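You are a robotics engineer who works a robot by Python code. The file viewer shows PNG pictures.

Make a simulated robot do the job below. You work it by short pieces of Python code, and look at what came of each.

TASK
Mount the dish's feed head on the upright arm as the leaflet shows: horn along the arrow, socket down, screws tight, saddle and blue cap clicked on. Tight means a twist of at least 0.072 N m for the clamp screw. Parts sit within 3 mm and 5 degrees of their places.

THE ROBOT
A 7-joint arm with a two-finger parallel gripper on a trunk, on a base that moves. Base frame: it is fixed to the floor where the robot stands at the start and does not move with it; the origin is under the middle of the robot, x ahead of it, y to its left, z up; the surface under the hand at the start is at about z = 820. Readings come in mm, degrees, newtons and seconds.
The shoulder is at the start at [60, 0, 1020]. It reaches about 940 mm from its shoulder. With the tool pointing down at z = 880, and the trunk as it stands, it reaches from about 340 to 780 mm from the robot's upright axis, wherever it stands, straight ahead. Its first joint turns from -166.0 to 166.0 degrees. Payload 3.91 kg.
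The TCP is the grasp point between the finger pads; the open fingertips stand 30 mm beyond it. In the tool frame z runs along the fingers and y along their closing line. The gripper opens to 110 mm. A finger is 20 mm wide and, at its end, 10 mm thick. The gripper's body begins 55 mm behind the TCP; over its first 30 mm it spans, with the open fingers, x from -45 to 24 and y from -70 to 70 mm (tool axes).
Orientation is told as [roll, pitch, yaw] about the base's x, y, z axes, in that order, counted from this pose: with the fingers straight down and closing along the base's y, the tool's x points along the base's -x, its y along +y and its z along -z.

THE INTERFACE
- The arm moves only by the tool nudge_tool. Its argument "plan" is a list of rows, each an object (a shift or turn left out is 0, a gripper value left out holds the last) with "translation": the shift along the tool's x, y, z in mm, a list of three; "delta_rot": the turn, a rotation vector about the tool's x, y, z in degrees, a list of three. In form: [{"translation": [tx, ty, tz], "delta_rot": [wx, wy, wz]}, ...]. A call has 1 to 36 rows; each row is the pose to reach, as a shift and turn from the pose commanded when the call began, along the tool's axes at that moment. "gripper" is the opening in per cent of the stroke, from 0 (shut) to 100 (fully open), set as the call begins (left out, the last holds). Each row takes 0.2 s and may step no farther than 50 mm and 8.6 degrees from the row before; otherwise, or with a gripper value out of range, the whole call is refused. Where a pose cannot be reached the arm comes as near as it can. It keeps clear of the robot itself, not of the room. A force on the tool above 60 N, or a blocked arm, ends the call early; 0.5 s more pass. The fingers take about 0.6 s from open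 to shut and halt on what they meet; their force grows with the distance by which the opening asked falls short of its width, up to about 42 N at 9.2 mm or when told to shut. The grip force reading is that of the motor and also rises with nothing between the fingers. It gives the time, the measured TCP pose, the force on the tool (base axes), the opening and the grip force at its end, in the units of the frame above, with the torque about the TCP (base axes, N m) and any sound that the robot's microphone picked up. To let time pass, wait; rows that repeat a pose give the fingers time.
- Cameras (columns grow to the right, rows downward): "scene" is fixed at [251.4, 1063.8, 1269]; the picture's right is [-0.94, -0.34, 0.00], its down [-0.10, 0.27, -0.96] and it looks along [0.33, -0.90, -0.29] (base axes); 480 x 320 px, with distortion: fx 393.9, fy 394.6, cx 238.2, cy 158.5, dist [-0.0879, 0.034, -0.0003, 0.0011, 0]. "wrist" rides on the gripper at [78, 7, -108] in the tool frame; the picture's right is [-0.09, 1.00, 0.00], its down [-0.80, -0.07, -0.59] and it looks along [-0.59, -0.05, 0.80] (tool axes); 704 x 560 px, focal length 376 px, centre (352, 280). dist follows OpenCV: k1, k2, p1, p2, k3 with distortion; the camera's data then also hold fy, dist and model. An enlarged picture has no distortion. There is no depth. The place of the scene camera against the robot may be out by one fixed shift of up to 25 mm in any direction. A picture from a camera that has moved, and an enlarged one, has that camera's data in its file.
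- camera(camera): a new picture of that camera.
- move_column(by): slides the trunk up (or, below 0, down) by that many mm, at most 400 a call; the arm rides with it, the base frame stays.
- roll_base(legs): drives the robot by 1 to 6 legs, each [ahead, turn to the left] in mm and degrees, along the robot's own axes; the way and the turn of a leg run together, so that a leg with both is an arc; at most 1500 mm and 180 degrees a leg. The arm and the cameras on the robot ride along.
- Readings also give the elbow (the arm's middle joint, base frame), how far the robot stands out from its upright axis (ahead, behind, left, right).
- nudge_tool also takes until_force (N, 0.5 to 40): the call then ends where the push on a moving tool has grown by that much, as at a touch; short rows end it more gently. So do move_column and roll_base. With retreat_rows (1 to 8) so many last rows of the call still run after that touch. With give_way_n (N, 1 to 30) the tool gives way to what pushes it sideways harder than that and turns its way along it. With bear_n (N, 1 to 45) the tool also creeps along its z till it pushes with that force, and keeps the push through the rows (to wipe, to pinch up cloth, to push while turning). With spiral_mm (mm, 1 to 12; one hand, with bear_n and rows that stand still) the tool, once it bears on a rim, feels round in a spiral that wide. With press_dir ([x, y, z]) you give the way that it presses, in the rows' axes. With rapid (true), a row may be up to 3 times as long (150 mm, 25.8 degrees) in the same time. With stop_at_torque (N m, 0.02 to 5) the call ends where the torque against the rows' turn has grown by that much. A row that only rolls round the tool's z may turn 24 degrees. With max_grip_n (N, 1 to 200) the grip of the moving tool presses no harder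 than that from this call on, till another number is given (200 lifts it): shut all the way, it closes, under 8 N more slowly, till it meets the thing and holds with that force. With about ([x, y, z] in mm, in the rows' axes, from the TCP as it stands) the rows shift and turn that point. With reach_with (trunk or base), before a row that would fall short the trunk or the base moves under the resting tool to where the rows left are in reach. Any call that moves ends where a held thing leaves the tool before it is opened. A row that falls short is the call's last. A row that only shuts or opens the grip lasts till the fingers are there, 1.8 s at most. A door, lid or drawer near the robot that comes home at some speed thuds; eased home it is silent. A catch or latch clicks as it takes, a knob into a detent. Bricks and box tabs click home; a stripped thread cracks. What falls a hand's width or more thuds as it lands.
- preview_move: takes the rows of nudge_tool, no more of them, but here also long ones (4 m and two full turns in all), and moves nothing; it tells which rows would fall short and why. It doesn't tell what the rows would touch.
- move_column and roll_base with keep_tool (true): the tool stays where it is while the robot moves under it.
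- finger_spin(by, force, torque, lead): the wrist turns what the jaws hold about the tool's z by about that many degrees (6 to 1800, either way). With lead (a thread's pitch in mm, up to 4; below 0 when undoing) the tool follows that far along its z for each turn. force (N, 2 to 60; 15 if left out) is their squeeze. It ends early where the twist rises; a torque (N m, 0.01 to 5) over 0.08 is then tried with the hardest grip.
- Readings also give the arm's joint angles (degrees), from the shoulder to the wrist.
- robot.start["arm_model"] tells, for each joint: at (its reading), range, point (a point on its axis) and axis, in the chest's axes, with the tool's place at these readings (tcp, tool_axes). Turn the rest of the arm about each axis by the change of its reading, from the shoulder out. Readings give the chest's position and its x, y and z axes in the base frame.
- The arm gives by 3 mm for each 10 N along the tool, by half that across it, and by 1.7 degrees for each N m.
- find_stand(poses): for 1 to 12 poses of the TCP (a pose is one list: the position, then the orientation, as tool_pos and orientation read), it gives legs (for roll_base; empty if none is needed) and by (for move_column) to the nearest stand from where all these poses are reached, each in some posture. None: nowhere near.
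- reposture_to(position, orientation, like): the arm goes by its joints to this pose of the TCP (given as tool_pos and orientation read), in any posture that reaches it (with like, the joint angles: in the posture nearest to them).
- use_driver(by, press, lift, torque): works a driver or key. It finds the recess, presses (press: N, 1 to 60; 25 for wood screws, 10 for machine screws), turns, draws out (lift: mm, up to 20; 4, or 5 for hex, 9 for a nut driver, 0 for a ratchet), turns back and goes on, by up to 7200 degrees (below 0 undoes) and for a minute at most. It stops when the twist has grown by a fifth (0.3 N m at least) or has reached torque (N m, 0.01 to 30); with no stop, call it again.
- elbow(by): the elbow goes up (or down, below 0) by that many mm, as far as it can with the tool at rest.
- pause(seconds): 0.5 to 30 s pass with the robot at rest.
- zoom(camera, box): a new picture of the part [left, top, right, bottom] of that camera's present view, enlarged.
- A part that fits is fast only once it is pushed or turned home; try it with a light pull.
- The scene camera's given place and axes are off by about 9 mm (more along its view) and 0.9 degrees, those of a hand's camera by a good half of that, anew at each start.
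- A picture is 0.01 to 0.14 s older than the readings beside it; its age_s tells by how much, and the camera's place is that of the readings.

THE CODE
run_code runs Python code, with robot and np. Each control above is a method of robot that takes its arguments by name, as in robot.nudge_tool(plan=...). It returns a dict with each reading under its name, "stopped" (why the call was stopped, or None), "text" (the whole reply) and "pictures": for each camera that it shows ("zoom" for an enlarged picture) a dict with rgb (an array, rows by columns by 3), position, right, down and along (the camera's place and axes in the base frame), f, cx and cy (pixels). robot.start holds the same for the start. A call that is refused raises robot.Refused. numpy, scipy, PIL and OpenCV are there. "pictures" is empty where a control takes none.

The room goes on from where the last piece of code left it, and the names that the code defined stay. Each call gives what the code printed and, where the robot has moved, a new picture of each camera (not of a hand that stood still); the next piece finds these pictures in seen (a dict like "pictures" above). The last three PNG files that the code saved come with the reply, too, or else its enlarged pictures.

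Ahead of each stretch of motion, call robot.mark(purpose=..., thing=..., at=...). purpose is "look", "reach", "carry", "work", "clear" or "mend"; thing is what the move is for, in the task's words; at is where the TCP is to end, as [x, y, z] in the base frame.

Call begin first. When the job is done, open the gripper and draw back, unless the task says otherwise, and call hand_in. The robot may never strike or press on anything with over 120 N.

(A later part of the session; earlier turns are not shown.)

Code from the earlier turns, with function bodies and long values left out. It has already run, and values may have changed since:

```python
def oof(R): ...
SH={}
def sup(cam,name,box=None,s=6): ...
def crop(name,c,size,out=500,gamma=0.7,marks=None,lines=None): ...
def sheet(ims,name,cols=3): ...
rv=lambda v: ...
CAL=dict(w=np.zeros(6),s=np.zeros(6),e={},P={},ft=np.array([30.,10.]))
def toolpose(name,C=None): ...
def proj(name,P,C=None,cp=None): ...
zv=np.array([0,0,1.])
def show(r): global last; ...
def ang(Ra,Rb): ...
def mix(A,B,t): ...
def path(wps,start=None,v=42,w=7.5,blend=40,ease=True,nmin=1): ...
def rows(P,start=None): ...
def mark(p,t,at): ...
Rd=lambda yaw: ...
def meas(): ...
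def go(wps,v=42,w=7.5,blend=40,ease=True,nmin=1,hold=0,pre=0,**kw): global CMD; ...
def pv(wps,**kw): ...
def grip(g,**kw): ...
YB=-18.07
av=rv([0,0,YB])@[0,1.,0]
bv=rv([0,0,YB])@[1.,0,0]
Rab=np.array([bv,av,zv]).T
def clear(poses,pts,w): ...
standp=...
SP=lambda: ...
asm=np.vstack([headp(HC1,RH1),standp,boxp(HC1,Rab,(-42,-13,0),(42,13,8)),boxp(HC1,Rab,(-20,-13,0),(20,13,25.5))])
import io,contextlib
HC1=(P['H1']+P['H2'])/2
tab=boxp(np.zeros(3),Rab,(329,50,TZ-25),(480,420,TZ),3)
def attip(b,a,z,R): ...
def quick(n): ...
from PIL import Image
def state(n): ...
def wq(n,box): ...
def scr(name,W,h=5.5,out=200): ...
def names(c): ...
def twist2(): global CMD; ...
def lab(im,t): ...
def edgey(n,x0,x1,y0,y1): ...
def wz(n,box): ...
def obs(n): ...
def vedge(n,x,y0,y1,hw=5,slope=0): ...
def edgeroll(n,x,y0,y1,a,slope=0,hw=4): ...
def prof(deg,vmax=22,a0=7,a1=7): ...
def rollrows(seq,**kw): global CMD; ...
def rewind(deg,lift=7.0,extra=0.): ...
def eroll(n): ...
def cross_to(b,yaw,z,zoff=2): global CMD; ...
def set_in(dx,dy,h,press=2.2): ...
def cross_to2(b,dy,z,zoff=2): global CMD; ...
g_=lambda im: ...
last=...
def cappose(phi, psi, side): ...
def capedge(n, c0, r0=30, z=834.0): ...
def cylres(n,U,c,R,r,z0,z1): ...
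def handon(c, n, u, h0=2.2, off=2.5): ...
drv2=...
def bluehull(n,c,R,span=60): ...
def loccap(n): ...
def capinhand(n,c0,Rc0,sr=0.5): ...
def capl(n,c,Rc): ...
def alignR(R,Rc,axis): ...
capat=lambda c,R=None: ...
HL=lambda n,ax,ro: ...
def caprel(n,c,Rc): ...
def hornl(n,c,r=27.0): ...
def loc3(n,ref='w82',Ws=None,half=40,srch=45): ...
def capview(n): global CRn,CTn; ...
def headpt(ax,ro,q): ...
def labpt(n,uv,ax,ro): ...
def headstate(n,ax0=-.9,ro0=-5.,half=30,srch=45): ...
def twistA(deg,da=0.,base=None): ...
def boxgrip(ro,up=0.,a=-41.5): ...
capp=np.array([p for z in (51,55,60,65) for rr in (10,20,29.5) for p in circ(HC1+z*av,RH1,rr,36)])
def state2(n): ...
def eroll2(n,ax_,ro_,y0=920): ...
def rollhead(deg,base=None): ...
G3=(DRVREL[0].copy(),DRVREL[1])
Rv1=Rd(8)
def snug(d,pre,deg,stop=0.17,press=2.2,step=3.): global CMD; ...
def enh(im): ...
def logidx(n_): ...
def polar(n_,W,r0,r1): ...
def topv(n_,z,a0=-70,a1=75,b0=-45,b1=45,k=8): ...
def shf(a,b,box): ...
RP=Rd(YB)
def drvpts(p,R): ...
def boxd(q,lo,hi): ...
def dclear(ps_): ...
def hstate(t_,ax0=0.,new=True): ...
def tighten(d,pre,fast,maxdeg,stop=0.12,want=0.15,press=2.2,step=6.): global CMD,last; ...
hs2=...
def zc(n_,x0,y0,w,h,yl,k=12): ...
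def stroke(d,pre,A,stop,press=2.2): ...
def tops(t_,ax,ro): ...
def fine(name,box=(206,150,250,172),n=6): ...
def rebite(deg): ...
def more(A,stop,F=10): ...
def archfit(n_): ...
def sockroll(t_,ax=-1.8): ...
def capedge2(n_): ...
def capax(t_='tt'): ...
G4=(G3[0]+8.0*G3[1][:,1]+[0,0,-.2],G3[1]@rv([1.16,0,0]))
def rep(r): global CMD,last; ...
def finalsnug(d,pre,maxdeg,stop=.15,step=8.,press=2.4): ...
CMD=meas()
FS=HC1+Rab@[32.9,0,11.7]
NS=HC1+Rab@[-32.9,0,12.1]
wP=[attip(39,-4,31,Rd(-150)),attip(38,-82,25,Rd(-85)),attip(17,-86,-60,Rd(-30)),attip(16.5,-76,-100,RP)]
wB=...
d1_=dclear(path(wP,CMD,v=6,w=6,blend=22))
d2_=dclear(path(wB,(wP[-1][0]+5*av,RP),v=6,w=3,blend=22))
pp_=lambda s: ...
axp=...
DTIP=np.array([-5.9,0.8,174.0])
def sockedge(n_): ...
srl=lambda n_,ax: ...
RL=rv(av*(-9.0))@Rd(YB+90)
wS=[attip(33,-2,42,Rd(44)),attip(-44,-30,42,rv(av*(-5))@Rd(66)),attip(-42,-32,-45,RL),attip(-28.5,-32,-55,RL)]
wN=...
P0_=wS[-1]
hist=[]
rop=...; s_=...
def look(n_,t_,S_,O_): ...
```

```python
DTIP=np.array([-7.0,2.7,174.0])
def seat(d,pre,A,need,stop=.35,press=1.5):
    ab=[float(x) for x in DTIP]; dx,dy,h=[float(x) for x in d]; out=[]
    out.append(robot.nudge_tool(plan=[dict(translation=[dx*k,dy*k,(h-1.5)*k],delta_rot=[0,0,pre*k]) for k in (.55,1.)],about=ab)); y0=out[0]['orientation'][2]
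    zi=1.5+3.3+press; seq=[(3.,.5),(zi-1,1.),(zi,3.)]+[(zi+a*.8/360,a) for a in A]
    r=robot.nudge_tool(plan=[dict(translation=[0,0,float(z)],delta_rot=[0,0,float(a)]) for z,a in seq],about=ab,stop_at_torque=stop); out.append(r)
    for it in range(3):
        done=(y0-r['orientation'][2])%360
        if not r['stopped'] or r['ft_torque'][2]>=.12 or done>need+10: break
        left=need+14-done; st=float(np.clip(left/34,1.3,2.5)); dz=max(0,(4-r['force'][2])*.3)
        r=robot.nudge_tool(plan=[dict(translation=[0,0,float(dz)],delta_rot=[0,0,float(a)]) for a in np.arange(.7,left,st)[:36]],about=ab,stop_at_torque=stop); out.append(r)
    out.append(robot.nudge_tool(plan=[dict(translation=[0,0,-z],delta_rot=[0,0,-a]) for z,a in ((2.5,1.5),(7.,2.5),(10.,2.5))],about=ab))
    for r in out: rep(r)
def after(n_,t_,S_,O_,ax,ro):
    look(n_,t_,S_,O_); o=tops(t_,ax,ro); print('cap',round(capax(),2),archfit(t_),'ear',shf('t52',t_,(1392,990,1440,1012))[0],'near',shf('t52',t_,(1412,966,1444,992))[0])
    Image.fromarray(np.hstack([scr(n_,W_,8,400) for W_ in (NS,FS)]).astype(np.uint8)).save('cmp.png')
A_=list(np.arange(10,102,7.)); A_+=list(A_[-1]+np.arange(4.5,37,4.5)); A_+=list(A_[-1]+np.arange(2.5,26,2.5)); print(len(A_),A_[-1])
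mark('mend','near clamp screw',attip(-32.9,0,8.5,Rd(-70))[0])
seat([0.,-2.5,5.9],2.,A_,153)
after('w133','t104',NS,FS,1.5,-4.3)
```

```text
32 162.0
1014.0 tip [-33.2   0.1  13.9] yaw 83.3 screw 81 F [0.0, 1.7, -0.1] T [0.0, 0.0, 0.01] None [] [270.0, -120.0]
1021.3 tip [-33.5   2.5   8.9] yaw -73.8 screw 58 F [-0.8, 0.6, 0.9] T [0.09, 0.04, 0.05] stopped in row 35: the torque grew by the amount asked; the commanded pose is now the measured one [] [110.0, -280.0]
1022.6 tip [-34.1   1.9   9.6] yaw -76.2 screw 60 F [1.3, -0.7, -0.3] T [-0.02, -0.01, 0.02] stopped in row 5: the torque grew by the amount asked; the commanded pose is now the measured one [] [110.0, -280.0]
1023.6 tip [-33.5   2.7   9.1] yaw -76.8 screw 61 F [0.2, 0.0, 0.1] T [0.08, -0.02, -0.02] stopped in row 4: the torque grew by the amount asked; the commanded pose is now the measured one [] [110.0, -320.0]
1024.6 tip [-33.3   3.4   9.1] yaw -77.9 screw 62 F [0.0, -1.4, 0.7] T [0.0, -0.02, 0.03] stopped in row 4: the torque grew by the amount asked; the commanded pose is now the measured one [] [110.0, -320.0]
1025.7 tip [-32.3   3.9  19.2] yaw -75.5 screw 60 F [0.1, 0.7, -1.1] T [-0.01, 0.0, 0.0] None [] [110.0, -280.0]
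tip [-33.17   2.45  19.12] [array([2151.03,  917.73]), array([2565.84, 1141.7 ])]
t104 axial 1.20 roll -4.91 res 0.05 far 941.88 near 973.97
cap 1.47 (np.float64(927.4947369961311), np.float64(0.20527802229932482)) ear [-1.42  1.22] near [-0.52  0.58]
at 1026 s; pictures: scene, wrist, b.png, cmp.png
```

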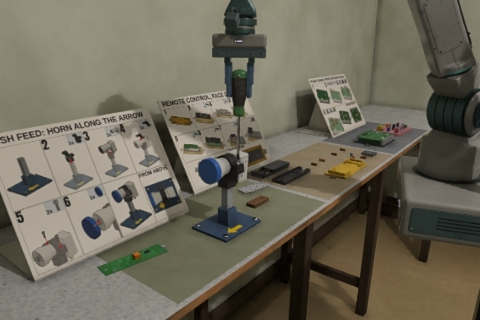

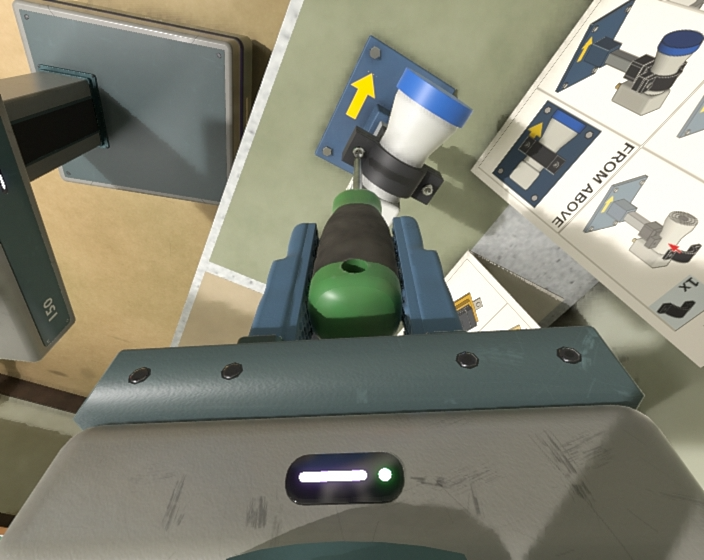

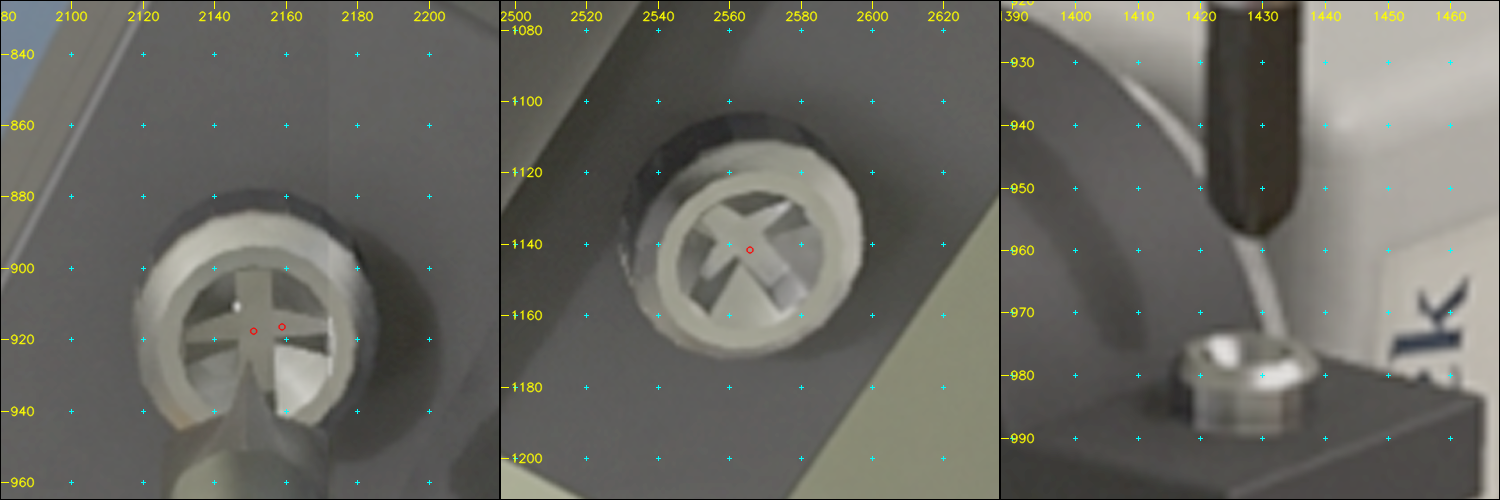

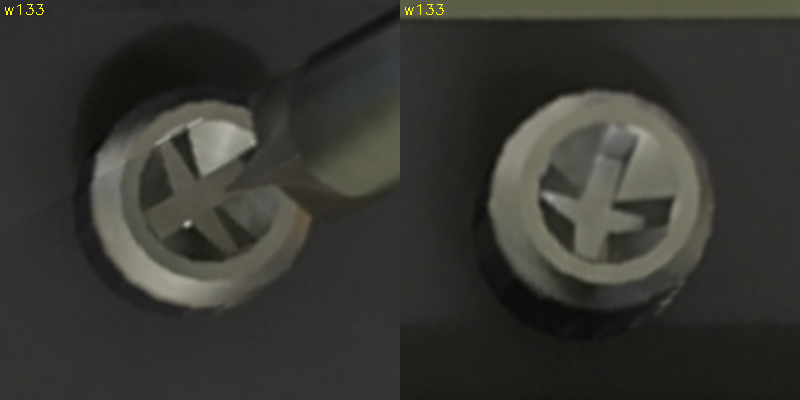

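```python
DTIP=np.array([-9.8,1.3,174.0]); CMD=meas()
def daxis():
    u_=DTIP-np.array([-1.5,0,0]); return u_/np.linalg.norm(u_)
def Rup(yaw):
    u_=daxis(); c_=np.cross(u_,[0,0,1.]); return Rd(yaw)@rv(np.degrees(np.arcsin(np.linalg.norm(c_)))*c_/np.linalg.norm(c_))
print(Rup(60)@daxis())
wX=[attip(-33,0,41,Rup(-62)),attip(32,0,41,Rup(40)),attip(32.9,0,17.5,Rup(66))]
mark('mend','far clamp screw',wX[-1][0])
r=go(wX,v=16,w=8.3,blend=10,hold=1)
def look(n_,t_,S_,O_):
    sup('wrist',n_,[240,0,480,260]); CAL['e'][n_]=np.zeros(6); quick(t_)
    tp_,Rt_=toolpose(n_); print('tip',(tp_+Rt_@DTIP-HC1)@Rab,[proj(n_,W_) for W_ in (S_,O_)],'tip uv',proj(n_,tp_+Rt_@DTIP),'5 lower',proj(n_,tp_+Rt_@DTIP-[0,0,5]))
    sheet([crop(n_,(2150,930),140,500,.6,marks=[proj(n_,S_),proj(n_,tp_+Rt_@DTIP)]),crop(n_,proj(n_,O_),140,500,.6,marks=[proj(n_,O_)]),crop(t_,(1300,925) if (S_-HC1)@bv>0 else (1428,960),80,500,.6)],'b.png',3)
after('w134','t105',FS,NS,1.3,-4.9)
```

```text
[ 0.  0. -1.]
rows 20
t: 1030.0
tool_pos: [600.8, 213.7, 1171.7]
orientation: [-0.3, 2.5, 66.0]
force: [0.4, 0.3, -1.0]
ft_torque: [0.0, 0.0, 0.01]
width: 31.9
grip_force: 37.0
joint angles: [-27.4, 32.7, -8.3, 69.2, 2.3, 80.0, -46.2]
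elbow: [273.1, 104.3, 1412.3]
joints allow a turn about the tool's z of: [240.0, -140.0]
robot x, y, heading: [1.4, -2.4, 0.1]
chest position: [1.0, -0.1, 1109.5]
aim [ 598.95  213.94 1171.13] [-0.43  2.73 65.99] meas [ 599.88  214.76 1171.03] [-0.39  2.62 66.  ]
tip [33.03  1.55 17.11] [array([2148.68,  915.75]), array([2659.28,  822.86])] tip uv [2149.59  939.23] 5 lower [2149.75  928.66]
t105 axial 1.20 roll -4.91 res 0.05 far 941.74 near 973.90
cap 1.47 (np.float64(927.3933346294127), np.float64(0.12968363635759866)) ear [-1.37  1.18] near [-0.59  0.57]
at 1030 s; pictures: scene, wrist, b.png, cmp.png
```

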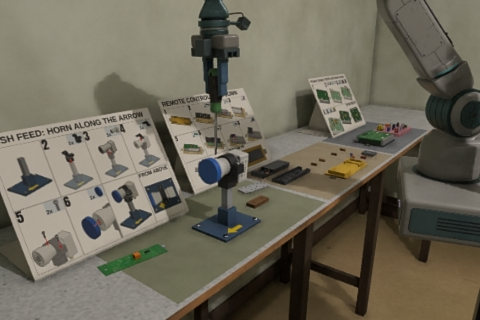

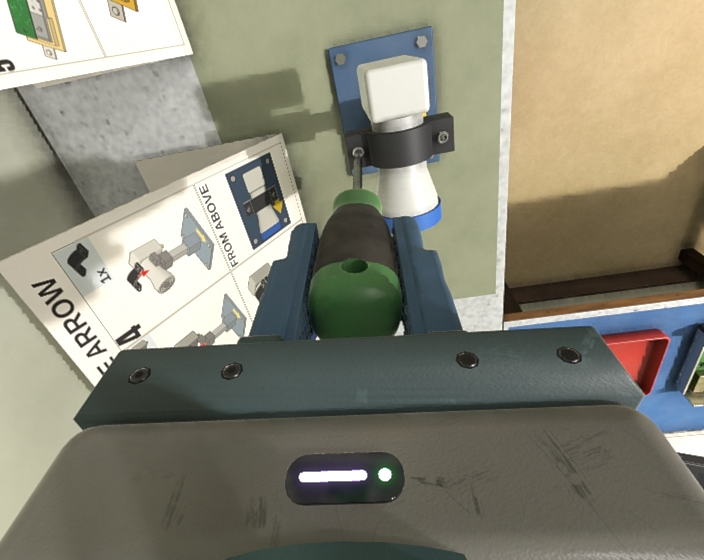

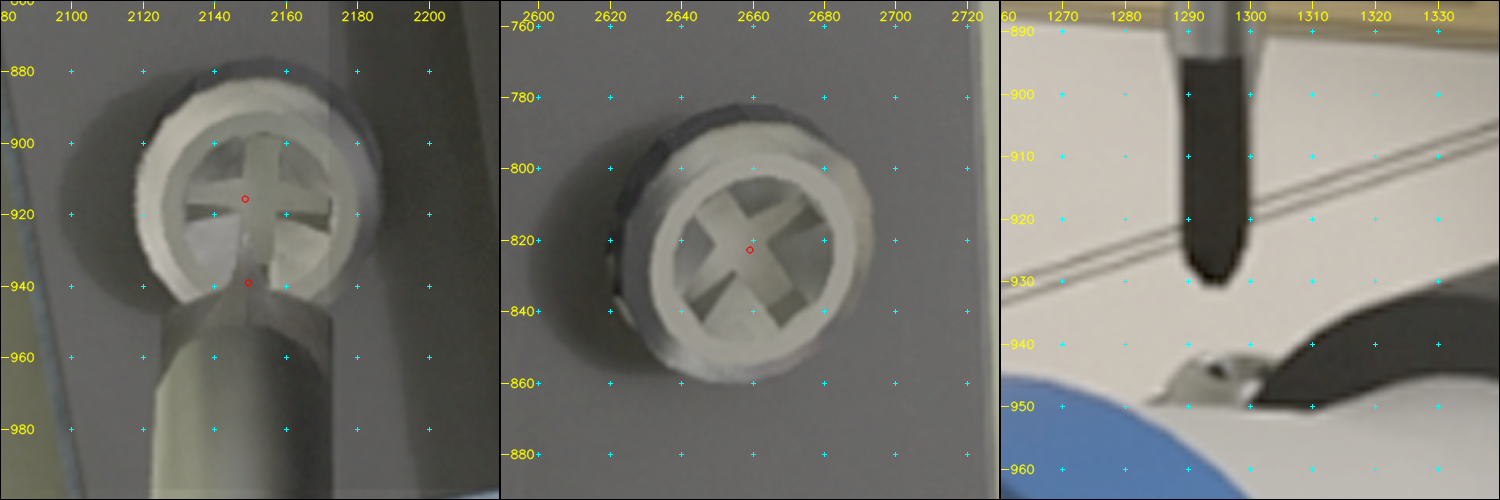

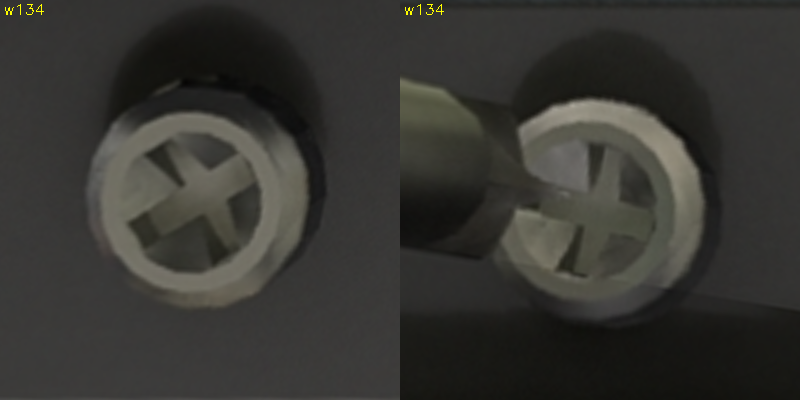

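```python
def seat(d,pre,A,need,stop=.45,press=1.5,st=2.):
    ab=[float(x) for x in DTIP]; dx,dy,h=[float(x) for x in d]; out=[]; u_=daxis()
    row=lambda z,a,o=np.zeros(3):dict(translation=[float(x) for x in o+z*u_],delta_rot=[float(x) for x in a*u_])
    out.append(robot.nudge_tool(plan=[row((h-1.5)*k,pre*k,np.array([dx*k,dy*k,0])) for k in (.55,1.)],about=ab,gripper=0)); y0=out[0]['orientation'][2]
    zi=1.5+3.3+press; seq=[(3.,.5),(zi-1,1.),(zi,3.)]+[(zi+a*.8/360,a) for a in A]
    r=robot.nudge_tool(plan=[row(z,a) for z,a in seq],about=ab,stop_at_torque=stop); out.append(r)
    for it in range(5):
        done=(y0-r['orientation'][2])%360
        if (r['stopped'] and (r['ft_torque'][2]>=.15 or done>need-2)) or done>need+8: break
        if r['stopped']: st=max(1.,st*.72)
        left=need+12-done; dz=max(0,(4-r['force'][2])*.3)
        r=robot.nudge_tool(plan=[row(dz,a) for a in np.arange(.6*st,left,st)[:36]],about=ab,stop_at_torque=stop); out.append(r)
    out.append(robot.nudge_tool(plan=[row(-z,-a) for z,a in ((2.5,1.5),(7.,2.5),(10.,2.5))],about=ab))
    for r in out: rep(r); print('   turned %.0f'%((y0-r['orientation'][2]+10)%360-10),r['width'],r['grip_force'])
A_=list(np.arange(7,48,4.)); A_+=list(A_[-1]+2.8*np.arange(1,16)); A_+=list(A_[-1]+2.*np.arange(1,8)); print(len(A_),A_[-1])
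mark('mend','far clamp screw',attip(32.9,0,8.2,Rup(-76))[0])
seat([1.1,0.45,5.5],2.,A_,140)
after('w135','t106',FS,NS,1.2,-4.9)
```

```text
33 103.0
1030.7 tip [33.1 -2.  12.8] yaw 64.2 screw 10 F [0.7, -0.5, -0.8] T [0.03, 0.0, 0.02] None [] [240.0, -140.0]
   turned 0 31.9 36.5
1038.4 tip [32.4 -0.4  9.3] yaw -38.8 screw 23 F [1.1, 1.5, 2.9] T [0.24, -0.14, 0.09] None [] [140.0, -240.0]
   turned 103 31.9 37.1
1043.7 tip [32.4  1.   9. ] yaw -86.0 screw 70 F [0.9, 0.8, 5.3] T [0.15, -0.1, 0.16] None [] [90.0, -290.0]
   turned 150 31.9 36.7
1044.8 tip [30.7 -0.4 16.7] yaw -83.8 screw 68 F [-0.5, 0.1, -0.7] T [-0.02, 0.02, -0.02] None [] [90.0, -290.0]
   turned 148 31.9 36.5
tip [31.02 -0.76 17.  ] [array([2165.09,  927.39]), array([1673.96,  745.08])] tip uv [2149.59  939.23] 5 lower [2149.61  928.56]
t106 axial 1.41 roll -4.90 res 0.05 far 942.15 near 973.76
cap 1.69 (np.float64(927.6351550919939), np.float64(0.18837186374690204)) ear [-3.27  1.54] near [-0.8   0.44]
at 1045 s; pictures: scene, wrist, b.png, cmp.png
```

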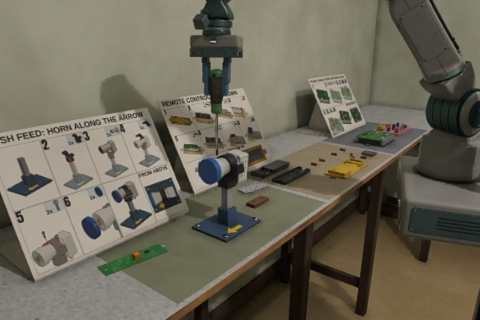

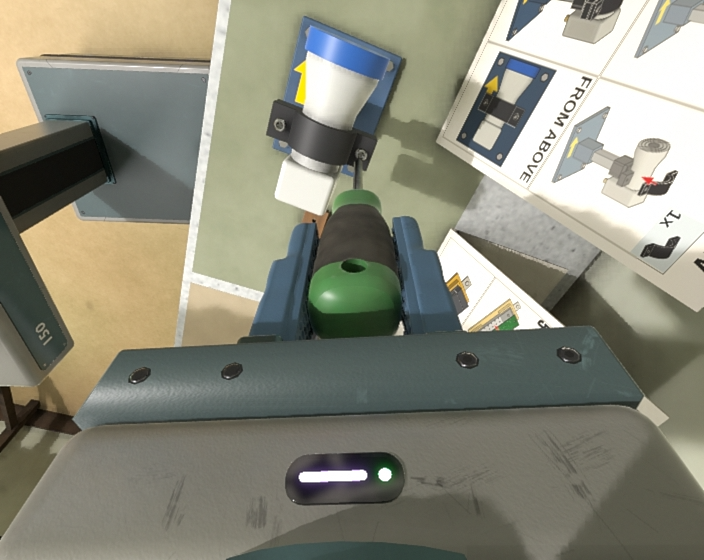

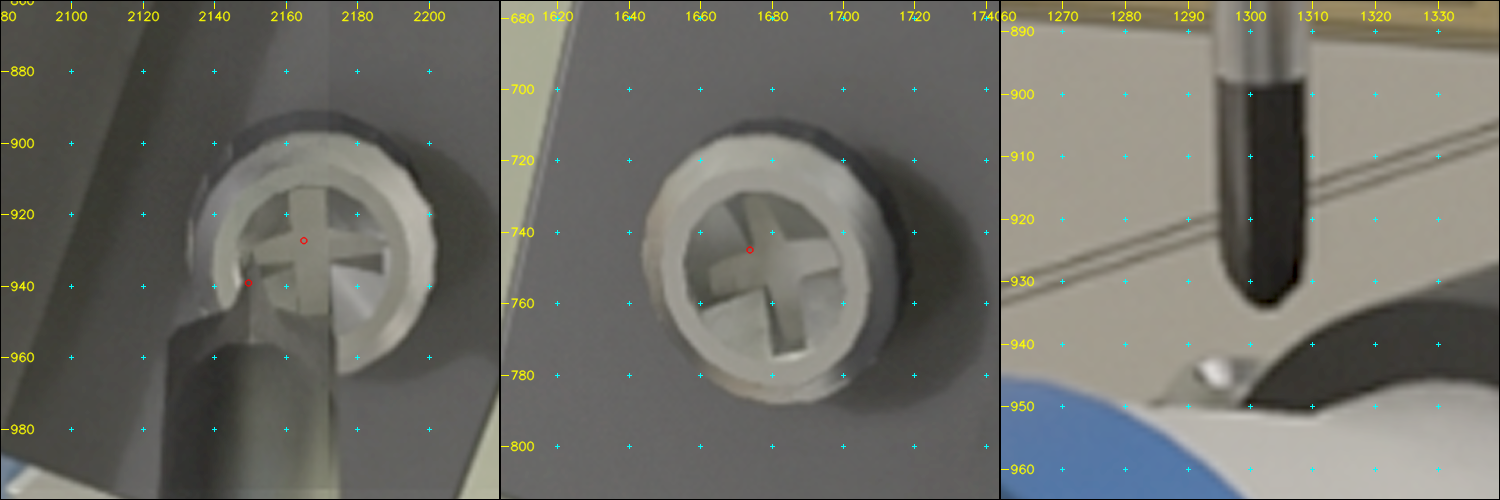

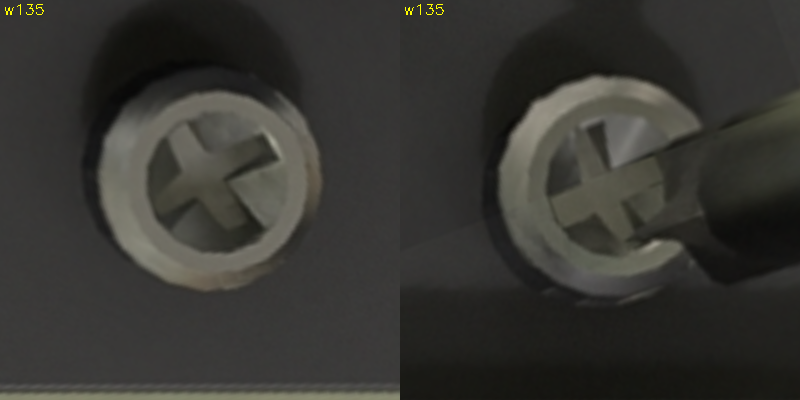

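```python
DTIP=np.array([-10.45,1.3,174.0])
A_=list(3+2.3*np.arange(1,34)); print(len(A_),A_[-1])
mark('mend','far clamp screw',attip(32.9,0,8.1,Rup(-160))[0])
seat([0.25,2.1,4.2],0.,A_,77,st=1.6)
after('w136','t107',FS,NS,1.4,-4.9)
```

```text
33 78.89999999999999
1045.5 tip [32.9 -1.1 12.9] yaw -83.6 screw 68 F [-1.3, 0.4, -1.2] T [-0.03, 0.02, 0.0] None [] [90.0, -290.0]
   turned 0 31.9 36.3
1057.8 tip [33.9  0.   7.9] yaw -160.9 screw 55 F [-0.3, 0.3, 1.7] T [0.02, 0.0, 0.07] stopped in row 36: the torque grew by the amount asked; the commanded pose is now the measured one [] [20.0, -360.0]
   turned 77 31.6 35.7
1058.8 tip [33.5 -0.  17.6] yaw -158.6 screw 53 F [0.2, 0.2, -2.0] T [0.02, -0.04, 0.01] None [] [20.0, -360.0]
   turned 75 31.6 35.5
tip [33.16 -0.22 18.82] [array([2147.36,  930.3 ]), array([1884.64, 1311.05])] tip uv [2149.95  944.27] 5 lower [2149.88  933.93]
t107 axial 1.16 roll -4.79 res 0.05 far 942.55 near 971.66
cap 1.31 (np.float64(927.669057563602), np.float64(0.18239253066849362)) ear [-3.52  1.47] near [-0.87  0.35]
at 1060 s; pictures: scene, wrist, b.png, cmp.png
```

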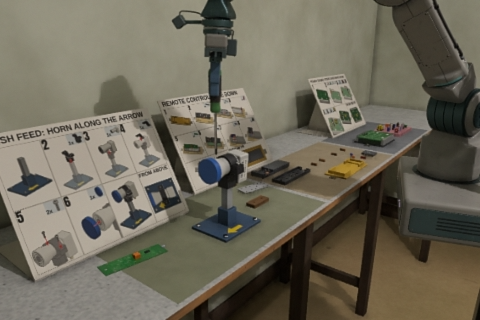

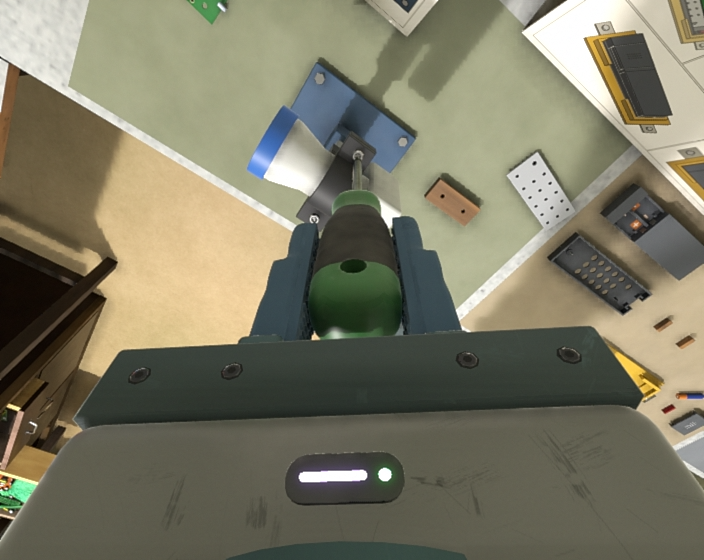

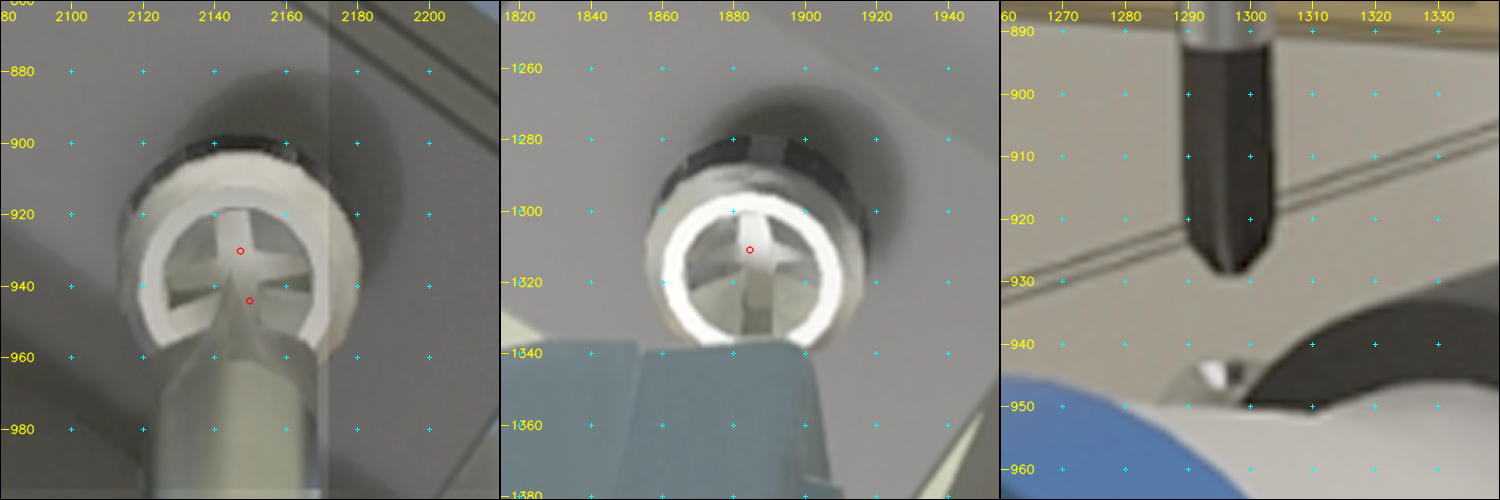

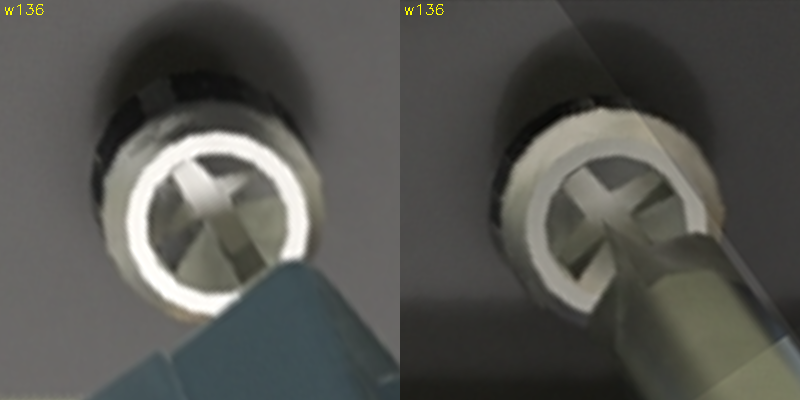

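```python
tops('t108',1.2,-4.8)
DTIP=np.array([-11.1,0.9,174.0]); CMD=meas()
Ral=Rd(0).T@Rup(0)
G5=(G4[0].copy(),G4[1]@Ral); print(oof(G5[1]),G5[1]@daxis(),clear([G5],tab,55),'tip z',(G5[0]+G5[1]@DTIP)[2])
up5=(G5[0]+[0,0,108],G5[1])
w1_=[attip(33,-2,46,Rup(-148)),attip(-44,-6,48,Rd(-15))]
w2_=[(np.array([500,195,1196.]),Rv1),(np.array([440,165,1140.]),mix(up5,(zv,Rv1),.55)[1]),up5]
BXS=[((-25,-58,-52),(27,-20,24)),((-25,-14,-25),(25,15,26)),((-43,-14,-25),(43,15,8)),((-32,18,-32),(32,72,32))]
ps_=path(w1_+w2_,CMD,v=8,w=5,blend=14); dc=dclear(ps_); print(dc); print(len(path(w1_+w2_,CMD,v=34,w=8.4,blend=14)), ang(CMD[1],up5[1]))
# shorter: tilt and turn together once the tip is clear
w3_=[attip(33,-2,48,Rup(-150)),(np.array([530,200,1203.]),Rd(-90)),(np.array([455,170,1165.]),mix(up5,(zv,Rd(-30)),.7)[1]),up5]
ps_=path(w3_,CMD,v=8,w=5,blend=14); print(dclear(ps_), clear(ps_,np.vstack([asm,capp,standp]),33), min((p_+R_@DTIP)[2] for p_,R_ in ps_)); print(len(path(w3_,CMD,v=34,w=8.4,blend=14)))
```

```text
t108 axial 1.16 roll -4.79 res 0.06 far 942.48 near 971.67
[ 20.13  89.61 150.08] [ 0.64 -0.77 -0.06] [ 11.05  53.95  87.04 102.73   6.23   6.39   6.37  14.93] tip z 824.3789038647669
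[  4.2   4.7   9.2  15.   17.3  17.   17.   17.1  17.1  17.2  17.3  17.4  17.4  17.5  17.6  17.7  17.7  17.8  17.9  18.   18.   18.1  18.2  18.3  18.4  18.8
  19.7  20.9  22.4  24.   25.   25.1  25.9  25.5  25.2  25.2  26.3  33.   43.4  54.9  66.   76.3  85.9  94.6 101.6 104.9 108.5 111.7 112.4 111.3 109.5 107.9
 106.5 104.  101.6  99.5  97.8  96.5  95.7  95.3  95.4  96.1  97.2  98.7 100.7 102.6 104.5 106.3 108.1 109.8 111.3 112.7 113.4 113.6 113.7]
39 107.4361822895831
[  4.2   4.7   9.4  15.6  18.8  19.   19.2  19.5  20.5  21.6  21.7  21.8  22.   22.1  22.2  21.8  21.4  22.3  25.5  30.8  37.3  44.5  51.9  59.4  66.8  73.9
  80.5  86.8  92.6  98.  103.  107.6 111.9 115.3 116.9 117.9 117.7 117.  115.8 114.3 113.  111.1 107.9 104.5 101.5  98.8  96.5  94.5  93.   91.9  91.4  91.6
  92.3  93.8  95.7  98.2 100.6 102.8 105.  107.1 109.1 111.  112.7 113.9 113.8 113.7] [ 55.03  91.84 155.03 120.43  93.14  88.65 120.27 120.41] 932.3789038647667
36
at 1060 s; pictures: 3408_zoom.png
```

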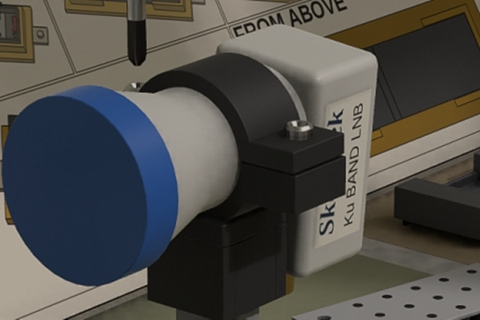

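```python
ww=w1_+w2_
Pth_=path(ww,CMD,v=40,w=8.55,blend=14); print(len(Pth_))
mark('carry','screwdriver',G5[0])
if len(Pth_)<=36:
    r=go(ww,v=40,w=8.55,blend=14)
else:
    # first stretch as a pure roll about the tool's axis, then the known swing
    R1_=CMD[1]@rv([0,0,-160]); T0=CMD[0]+CMD[1]@DTIP; A=prof(160,vmax=23,a0=8,a1=12); n=len(A)
    tips=path([(HC1+Rab@[33,-2,48],CMD[1]),(HC1+Rab@[-44,-8,50],CMD[1])],(T0,CMD[1]),v=60,blend=14,nmin=n)
    pl=[dict(translation=[float(x) for x in (p_-T0)@CMD[1]],delta_rot=[0,0,-float(a)]) for (p_,_),a in zip(tips,A)]; assert len(tips)==n
    r=show(robot.nudge_tool(plan=pl,about=[float(x) for x in DTIP])); CMD=(tips[-1][0]-R1_@DTIP,R1_)
    r=go(w2_,v=34,w=8,blend=30)
r=show(robot.move_column(by=-100)); CMD=(CMD[0]-[0,0,100],CMD[1])
r=go([(G5[0]-[0,0,3.5],G5[1])],v=2,blend=1,until_force=2)
```

```text
38
Traceback (most recent call last):
  File "code277", line 11, in <module>
    r=show(robot.nudge_tool(plan=pl,about=[float(x) for x in DTIP])); CMD=(tips[-1][0]-R1_@DTIP,R1_)
           ~~~~~~~~~~~~~~~~^^^^^^^^^^^^^^^^^^^^^^^^^^^^^^^^^^^^^^^^
Refused: row 2 steps farther than a row can; nothing moved
at 1060 s; pictures: scene, wrist
```

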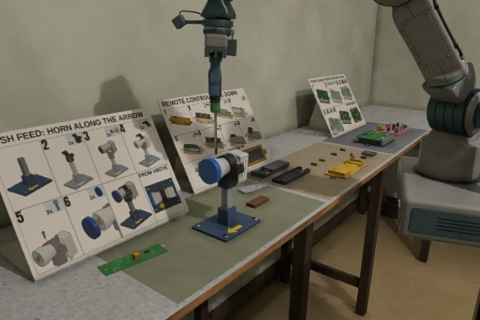

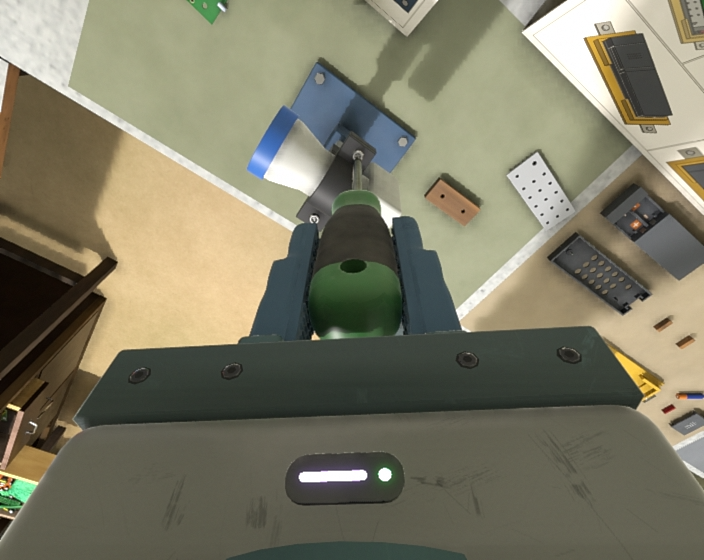

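```python
mark('carry','screwdriver',G5[0])
r=go(w1_+w2_[:1],v=22,w=8.4,blend=14)
r=go(w2_[1:],v=36,w=8.2,blend=30)
r=show(robot.move_column(by=-100)); CMD=(CMD[0]-[0,0,100],CMD[1])
r=go([(G5[0]-[0,0,3.5],G5[1])],v=2,blend=1,until_force=2)
```

```text
rows 22
t: 1064.5
tool_pos: [499.7, 192.4, 1197.7]
orientation: [0.4, -0.2, 8.1]
force: [-0.4, 0.6, -1.0]
ft_torque: [-0.01, -0.04, 0.0]
width: 31.6
grip_force: 35.9
joint angles: [-41.7, 15.6, -22.3, 92.2, 6.4, 73.1, 10.0]
elbow: [169.1, 78.6, 1467.3]
joints allow a turn about the tool's z of: [210.0, -190.0]
robot x, y, heading: [1.4, -2.4, 0.1]
chest position: [0.1, -0.4, 1108.0]
aim [ 500.  195. 1196.] [0. 0. 8.] meas [ 499.6   193.07 1196.54] [ 0.27 -0.19  8.09]
rows 19
t: 1068.5
tool_pos: [390.8, 142.0, 945.1]
orientation: [6.7, 89.3, 136.8]
force: [-0.7, 1.0, -0.9]
ft_torque: [0.05, 0.05, 0.02]
width: 31.4
grip_force: 35.4
joint angles: [-70.4, 56.3, -14.8, 127.1, -68.3, 77.0, -2.3]
elbow: [184.3, 312.9, 1290.8]
joints allow a turn about the tool's z of: [220.0, -170.0]
robot x, y, heading: [1.4, -2.4, 0.1]
chest position: [-0.0, -0.1, 1108.4]
aim [391.36 143.   944.6 ] [ 20.13  89.61 150.08] meas [390.73 142.31 943.58] [  9.84  89.35 140.1 ]
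t: 1070.3
tool_pos: [391.2, 142.2, 843.9]
orientation: [24.9, 89.5, 155.0]
force: [0.1, -0.2, -0.1]
ft_torque: [0.03, 0.03, -0.01]
width: 31.4
grip_force: 35.7
joint angles: [-70.3, 56.4, -14.7, 126.9, -68.2, 77.4, -2.5]
elbow: [181.4, 310.7, 1187.3]
robot x, y, heading: [1.4, -2.4, 0.1]
chest position: [0.2, 1.3, 1008.8]
rows 8
t: 1072.1
tool_pos: [392.1, 143.2, 834.7]
orientation: [32.9, 89.7, 163.0]
force: [0.5, 1.3, 0.2]
ft_torque: [-0.02, -0.01, -0.03]
width: 31.4
grip_force: 35.3
joint angles: [-70.2, 57.7, -14.6, 126.3, -68.1, 77.2, -1.8]
elbow: [185.0, 317.3, 1182.6]
joints allow a turn about the tool's z of: [220.0, -170.0]
robot x, y, heading: [1.4, -2.4, 0.1]
chest position: [0.2, 1.3, 1008.8]
stopped in row 7: the force on the tool changed by as much as was asked; the commanded pose now lies on the row's line, as far along as the tool got
aim [391.36 143.   833.1 ] [ 20.13  89.61 150.08] meas [391.32 142.78 835.63] [ 49.63  89.68 179.75]
at 1072 s; pictures: scene, wrist
```

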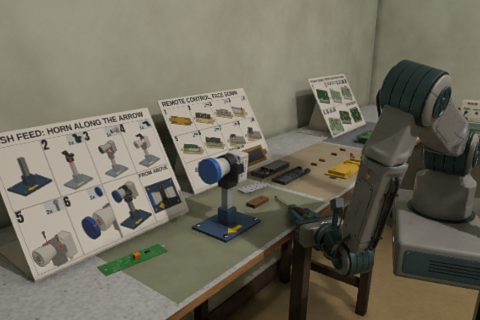

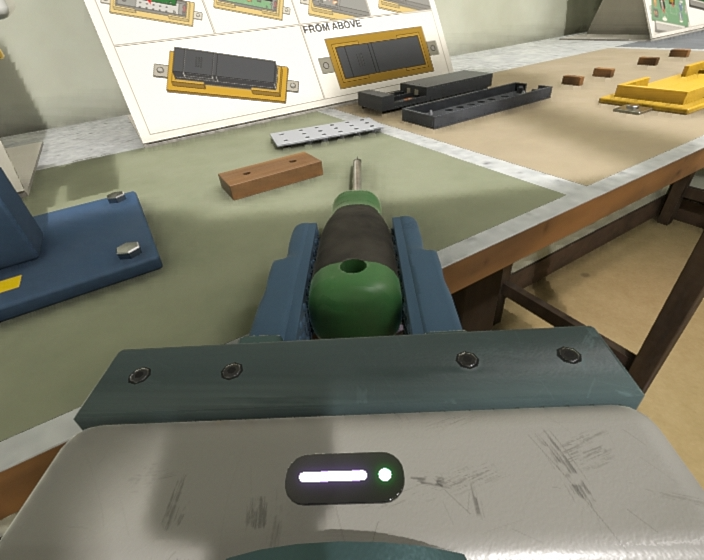

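```python
mark('clear','screwdriver',CMD[0])
r=grip(50); DRVREL3=meas()
sup('wrist','w137',[240,100,480,330]); CAL['e']['w137']=np.zeros(6)
BG1=boxgrip(-4.9,58,a=-39.5)
wA=[(G5[0]+[0,0,40]-6*G5[1][:,2],G5[1]),(np.array([400,141,965.]),mix(BG1,G5,.72)[1]),(np.array([495,165,1064.]),mix(BG1,G5,.15)[1]),BG1]
ps_=path(wA,CMD,v=10,w=2)
cl_={nm_:clear(ps_,pts_,66) for nm_,pts_ in [('asm',asm),('tab',tab),('drv2',drv2+8*G3[1][:,1])]}; print(cl_)
assert cl_['asm'].min()>7
mark('mend','feed head, to turn it toward plumb',boxgrip(-4.9,0,a=-39.5)[0])
r=go(wA,v=36,gripper=60,hold=1)
sup('wrist','w138',[240,0,640,330]); CAL['e']['w138']=np.zeros(6); tops('t109',1.2,-4.8); print(srl('t109',1.16),capax())
Image.fromarray(np.hstack([scr('w138',W_,8,400) for W_ in (NS,FS)]).astype(np.uint8)).save('cmp.png')
sup('scene','sf1',[190,140,330,250])
sheet([crop('sf1',(1360,1130),520,900,.6)],'b.png',1)
```

```text
t: 1072.5
tool_pos: [390.3, 141.4, 837.1]
orientation: [37.3, 89.7, 167.5]
force: [0.4, 0.1, 0.0]
mean force: [0.15, 0.39, -0.4]
ft_torque: [0.01, -0.02, 0.0]
width: 55.4
grip_force: 0.0
joint angles: [-70.2, 57.7, -14.5, 126.4, -68.0, 77.2, -1.8]
elbow: [184.7, 315.9, 1178.6]
joints allow a turn about the tool's z of: [220.0, -170.0]
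robot x, y, heading: [1.4, -2.4, 0.1]
chest position: [0.1, 1.3, 1008.8]
{'asm': array([ 54.88,  98.34, 129.84, 143.48,  11.92,  36.21,  13.78,  33.92]), 'tab': array([ 11.74,  54.63,  89.07, 103.55,   9.16,   9.25,   9.48,  19.22]), 'drv2': array([ 18.52,  53.52,  62.22, 123.52,  17.15,  16.  ,  16.5 ,  17.34])}
rows 18
t: 1076.5
tool_pos: [551.5, 185.2, 1039.4]
orientation: [-5.0, -0.2, 72.0]
force: [-0.8, -0.1, -0.1]
ft_torque: [-0.03, -0.03, -0.02]
width: 66.6
grip_force: 0.0
joint angles: [-31.6, 22.1, -12.7, 91.8, 2.2, 62.5, -53.1]
elbow: [215.9, 86.2, 1346.1]
joints allow a turn about the tool's z of: [270.0, -130.0]
robot x, y, heading: [1.4, -2.4, 0.1]
chest position: [-0.1, 1.1, 1008.8]
aim [ 551.32  189.5  1037.15] [-4.9   0.   71.93] meas [ 551.25  186.22 1039.43] [-5.05 -0.23 71.99]
t109 axial 1.13 roll -4.90 res 0.09 far 942.53 near 971.65
-5.133415210038969 1.3107681361907453
at 1076 s; pictures: scene, wrist, cmp.png, b.png
```

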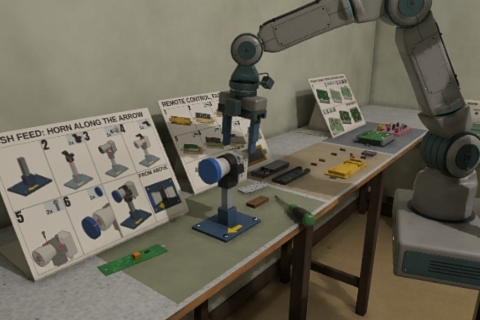

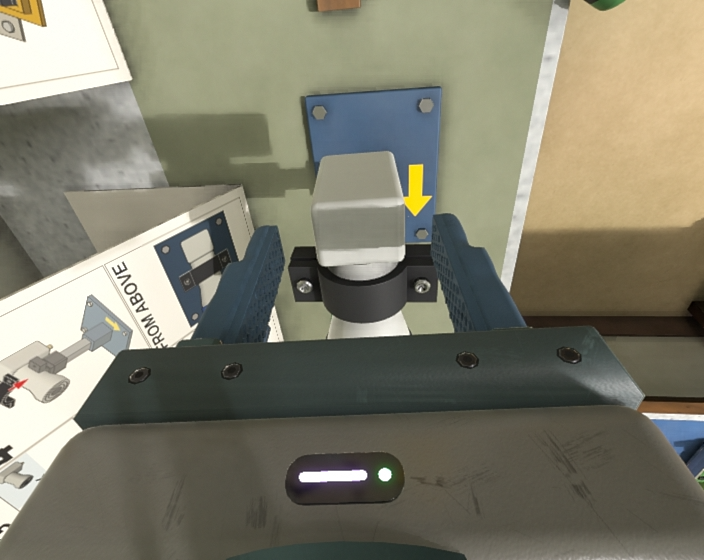

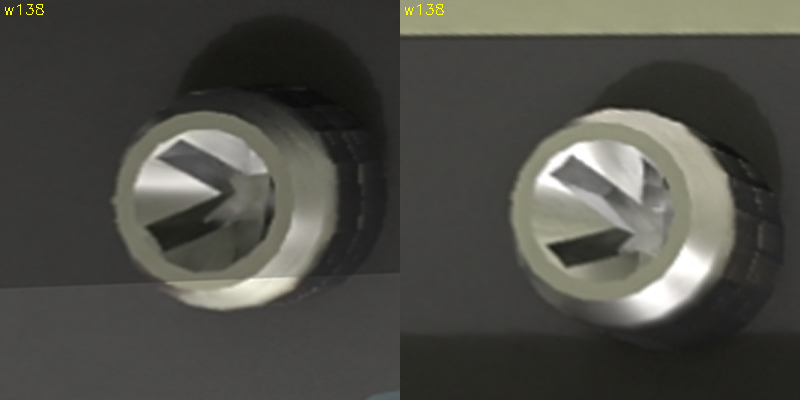

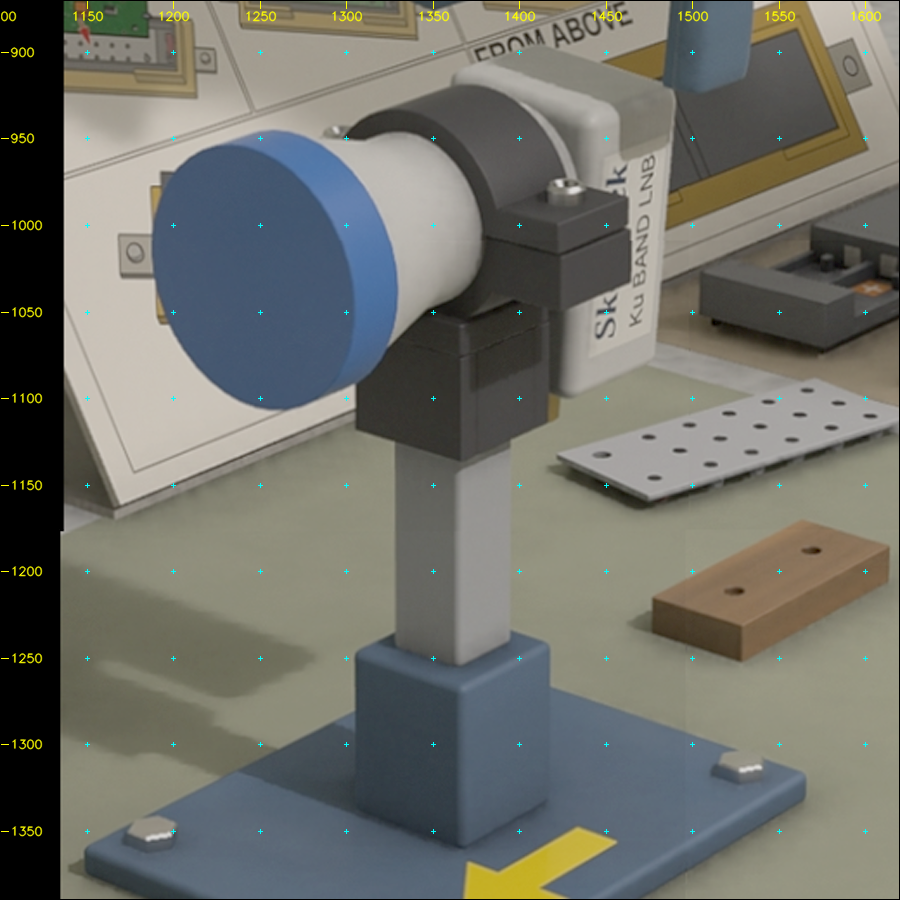

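```python
print('post',[edgeroll('sf1',x_,1142,1234,a_,hw=4) for x_,a_ in ((1328.5,10),(1363,10),(1395,-10))])
B1=boxgrip(-4.9,0,a=-39.5)
r=go([B1],v=20,blend=1)
hist=[]; cmd=0.
with contextlib.redirect_stdout(io.StringIO()):
    r=grip(0); h0=r['orientation'][0]; s0_=srl('t109',1.16); step=1.8; estp=0.
    for it in range(24):
        if step:
            cmd+=step; r=go([rollhead(cmd,B1)],v=2,w=1.,blend=1,ease=False)
        quick('tt'); ds=float(srl('tt',1.16)-s0_); T_=-float(np.array(r['ft_torque'])@av); dh=r['orientation'][0]-h0-0.55*T_
        v_=ds-estp; estp=ds; hist.append((round(cmd,1),round(ds,2),round(dh,2),round(T_,2),r['force'],r['t']))
        if ds+max(0,min(v_,.2))>=0.85 or dh>1.3 or cmd>6 or T_>1.9: break
        step=0.5 if v_<0.12 or (ds<.4 and step) else 0
    B2=rollhead(min(ds,1.2),B1); B3=boxgrip(-4.0,60,a=-39.5)
    mark('clear','feed head',B3[0])
    r=show(robot.nudge_tool(plan=rows([B2,B2]+path([B3],B2,v=22,blend=1),CMD),gripper=60)); CMD=B3
print(r['t'],r['stopped'])
for h_ in hist: print(h_)
for n_ in ('t110','t111'): tops(n_,1.1,-4.1); print(capax(),archfit(n_),'near',shf('t52',n_,(1412,966,1444,992))[0])
sup('wrist','w139',[270,230,460,323]); CAL['e']['w139']=np.zeros(6); tops('t112',1.1,-4.1)
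Image.fromarray(np.vstack([np.hstack([scr(n_,W_,8,400) for W_ in (NS,FS)]) for n_ in ('w138','w139')]).astype(np.uint8)).save('cmp.png')
```

```text
post [(-0.13, 0.03, [1328.3, 1328.5]), (-0.25, 0.07, [1364.0, 1363.6]), (-0.22, 0.06, [1395.3, 1394.6])]
rows 5
t: 1077.9
tool_pos: [556.6, 185.9, 979.9]
orientation: [-5.0, -0.2, 72.0]
force: [-0.2, 0.5, -0.4]
ft_torque: [-0.02, 0.02, 0.01]
width: 66.6
grip_force: 0.1
joint angles: [-32.3, 26.1, -14.1, 96.1, 4.1, 54.4, -54.6]
elbow: [232.8, 100.1, 1334.3]
joints allow a turn about the tool's z of: [270.0, -170.0]
robot x, y, heading: [1.4, -2.4, 0.1]
chest position: [0.3, 1.1, 1009.2]
aim [556.03 187.96 979.36] [-4.9   0.   71.93] meas [557.33 186.17 980.33] [-5.02 -0.28 71.97]
1081.7 None
(1.8, 0.47, 0.36, 0.44, [-3.5, -3.1, -0.6], 1079.6)
(1.8, 0.47, 0.36, 0.44, [-3.5, -3.1, -0.6], 1079.6)
(2.3, 0.96, 0.7, 0.55, [-3.9, -2.9, -0.6], 1080.0)
t110 axial 1.07 roll -4.36 res 0.06 far 942.42 near 972.55
1.2330268963681874 (np.float64(927.669480484162), np.float64(0.16627453813051782)) near [-1.11  0.36]
t111 axial 1.07 roll -4.36 res 0.06 far 942.47 near 972.62
1.2180506016377421 (np.float64(927.6759459187324), np.float64(0.1754521181940497)) near [-1.13  0.38]
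t112 axial 1.07 roll -4.36 res 0.05 far 942.50 near 972.51
at 1082 s; pictures: scene, wrist, cmp.png
```

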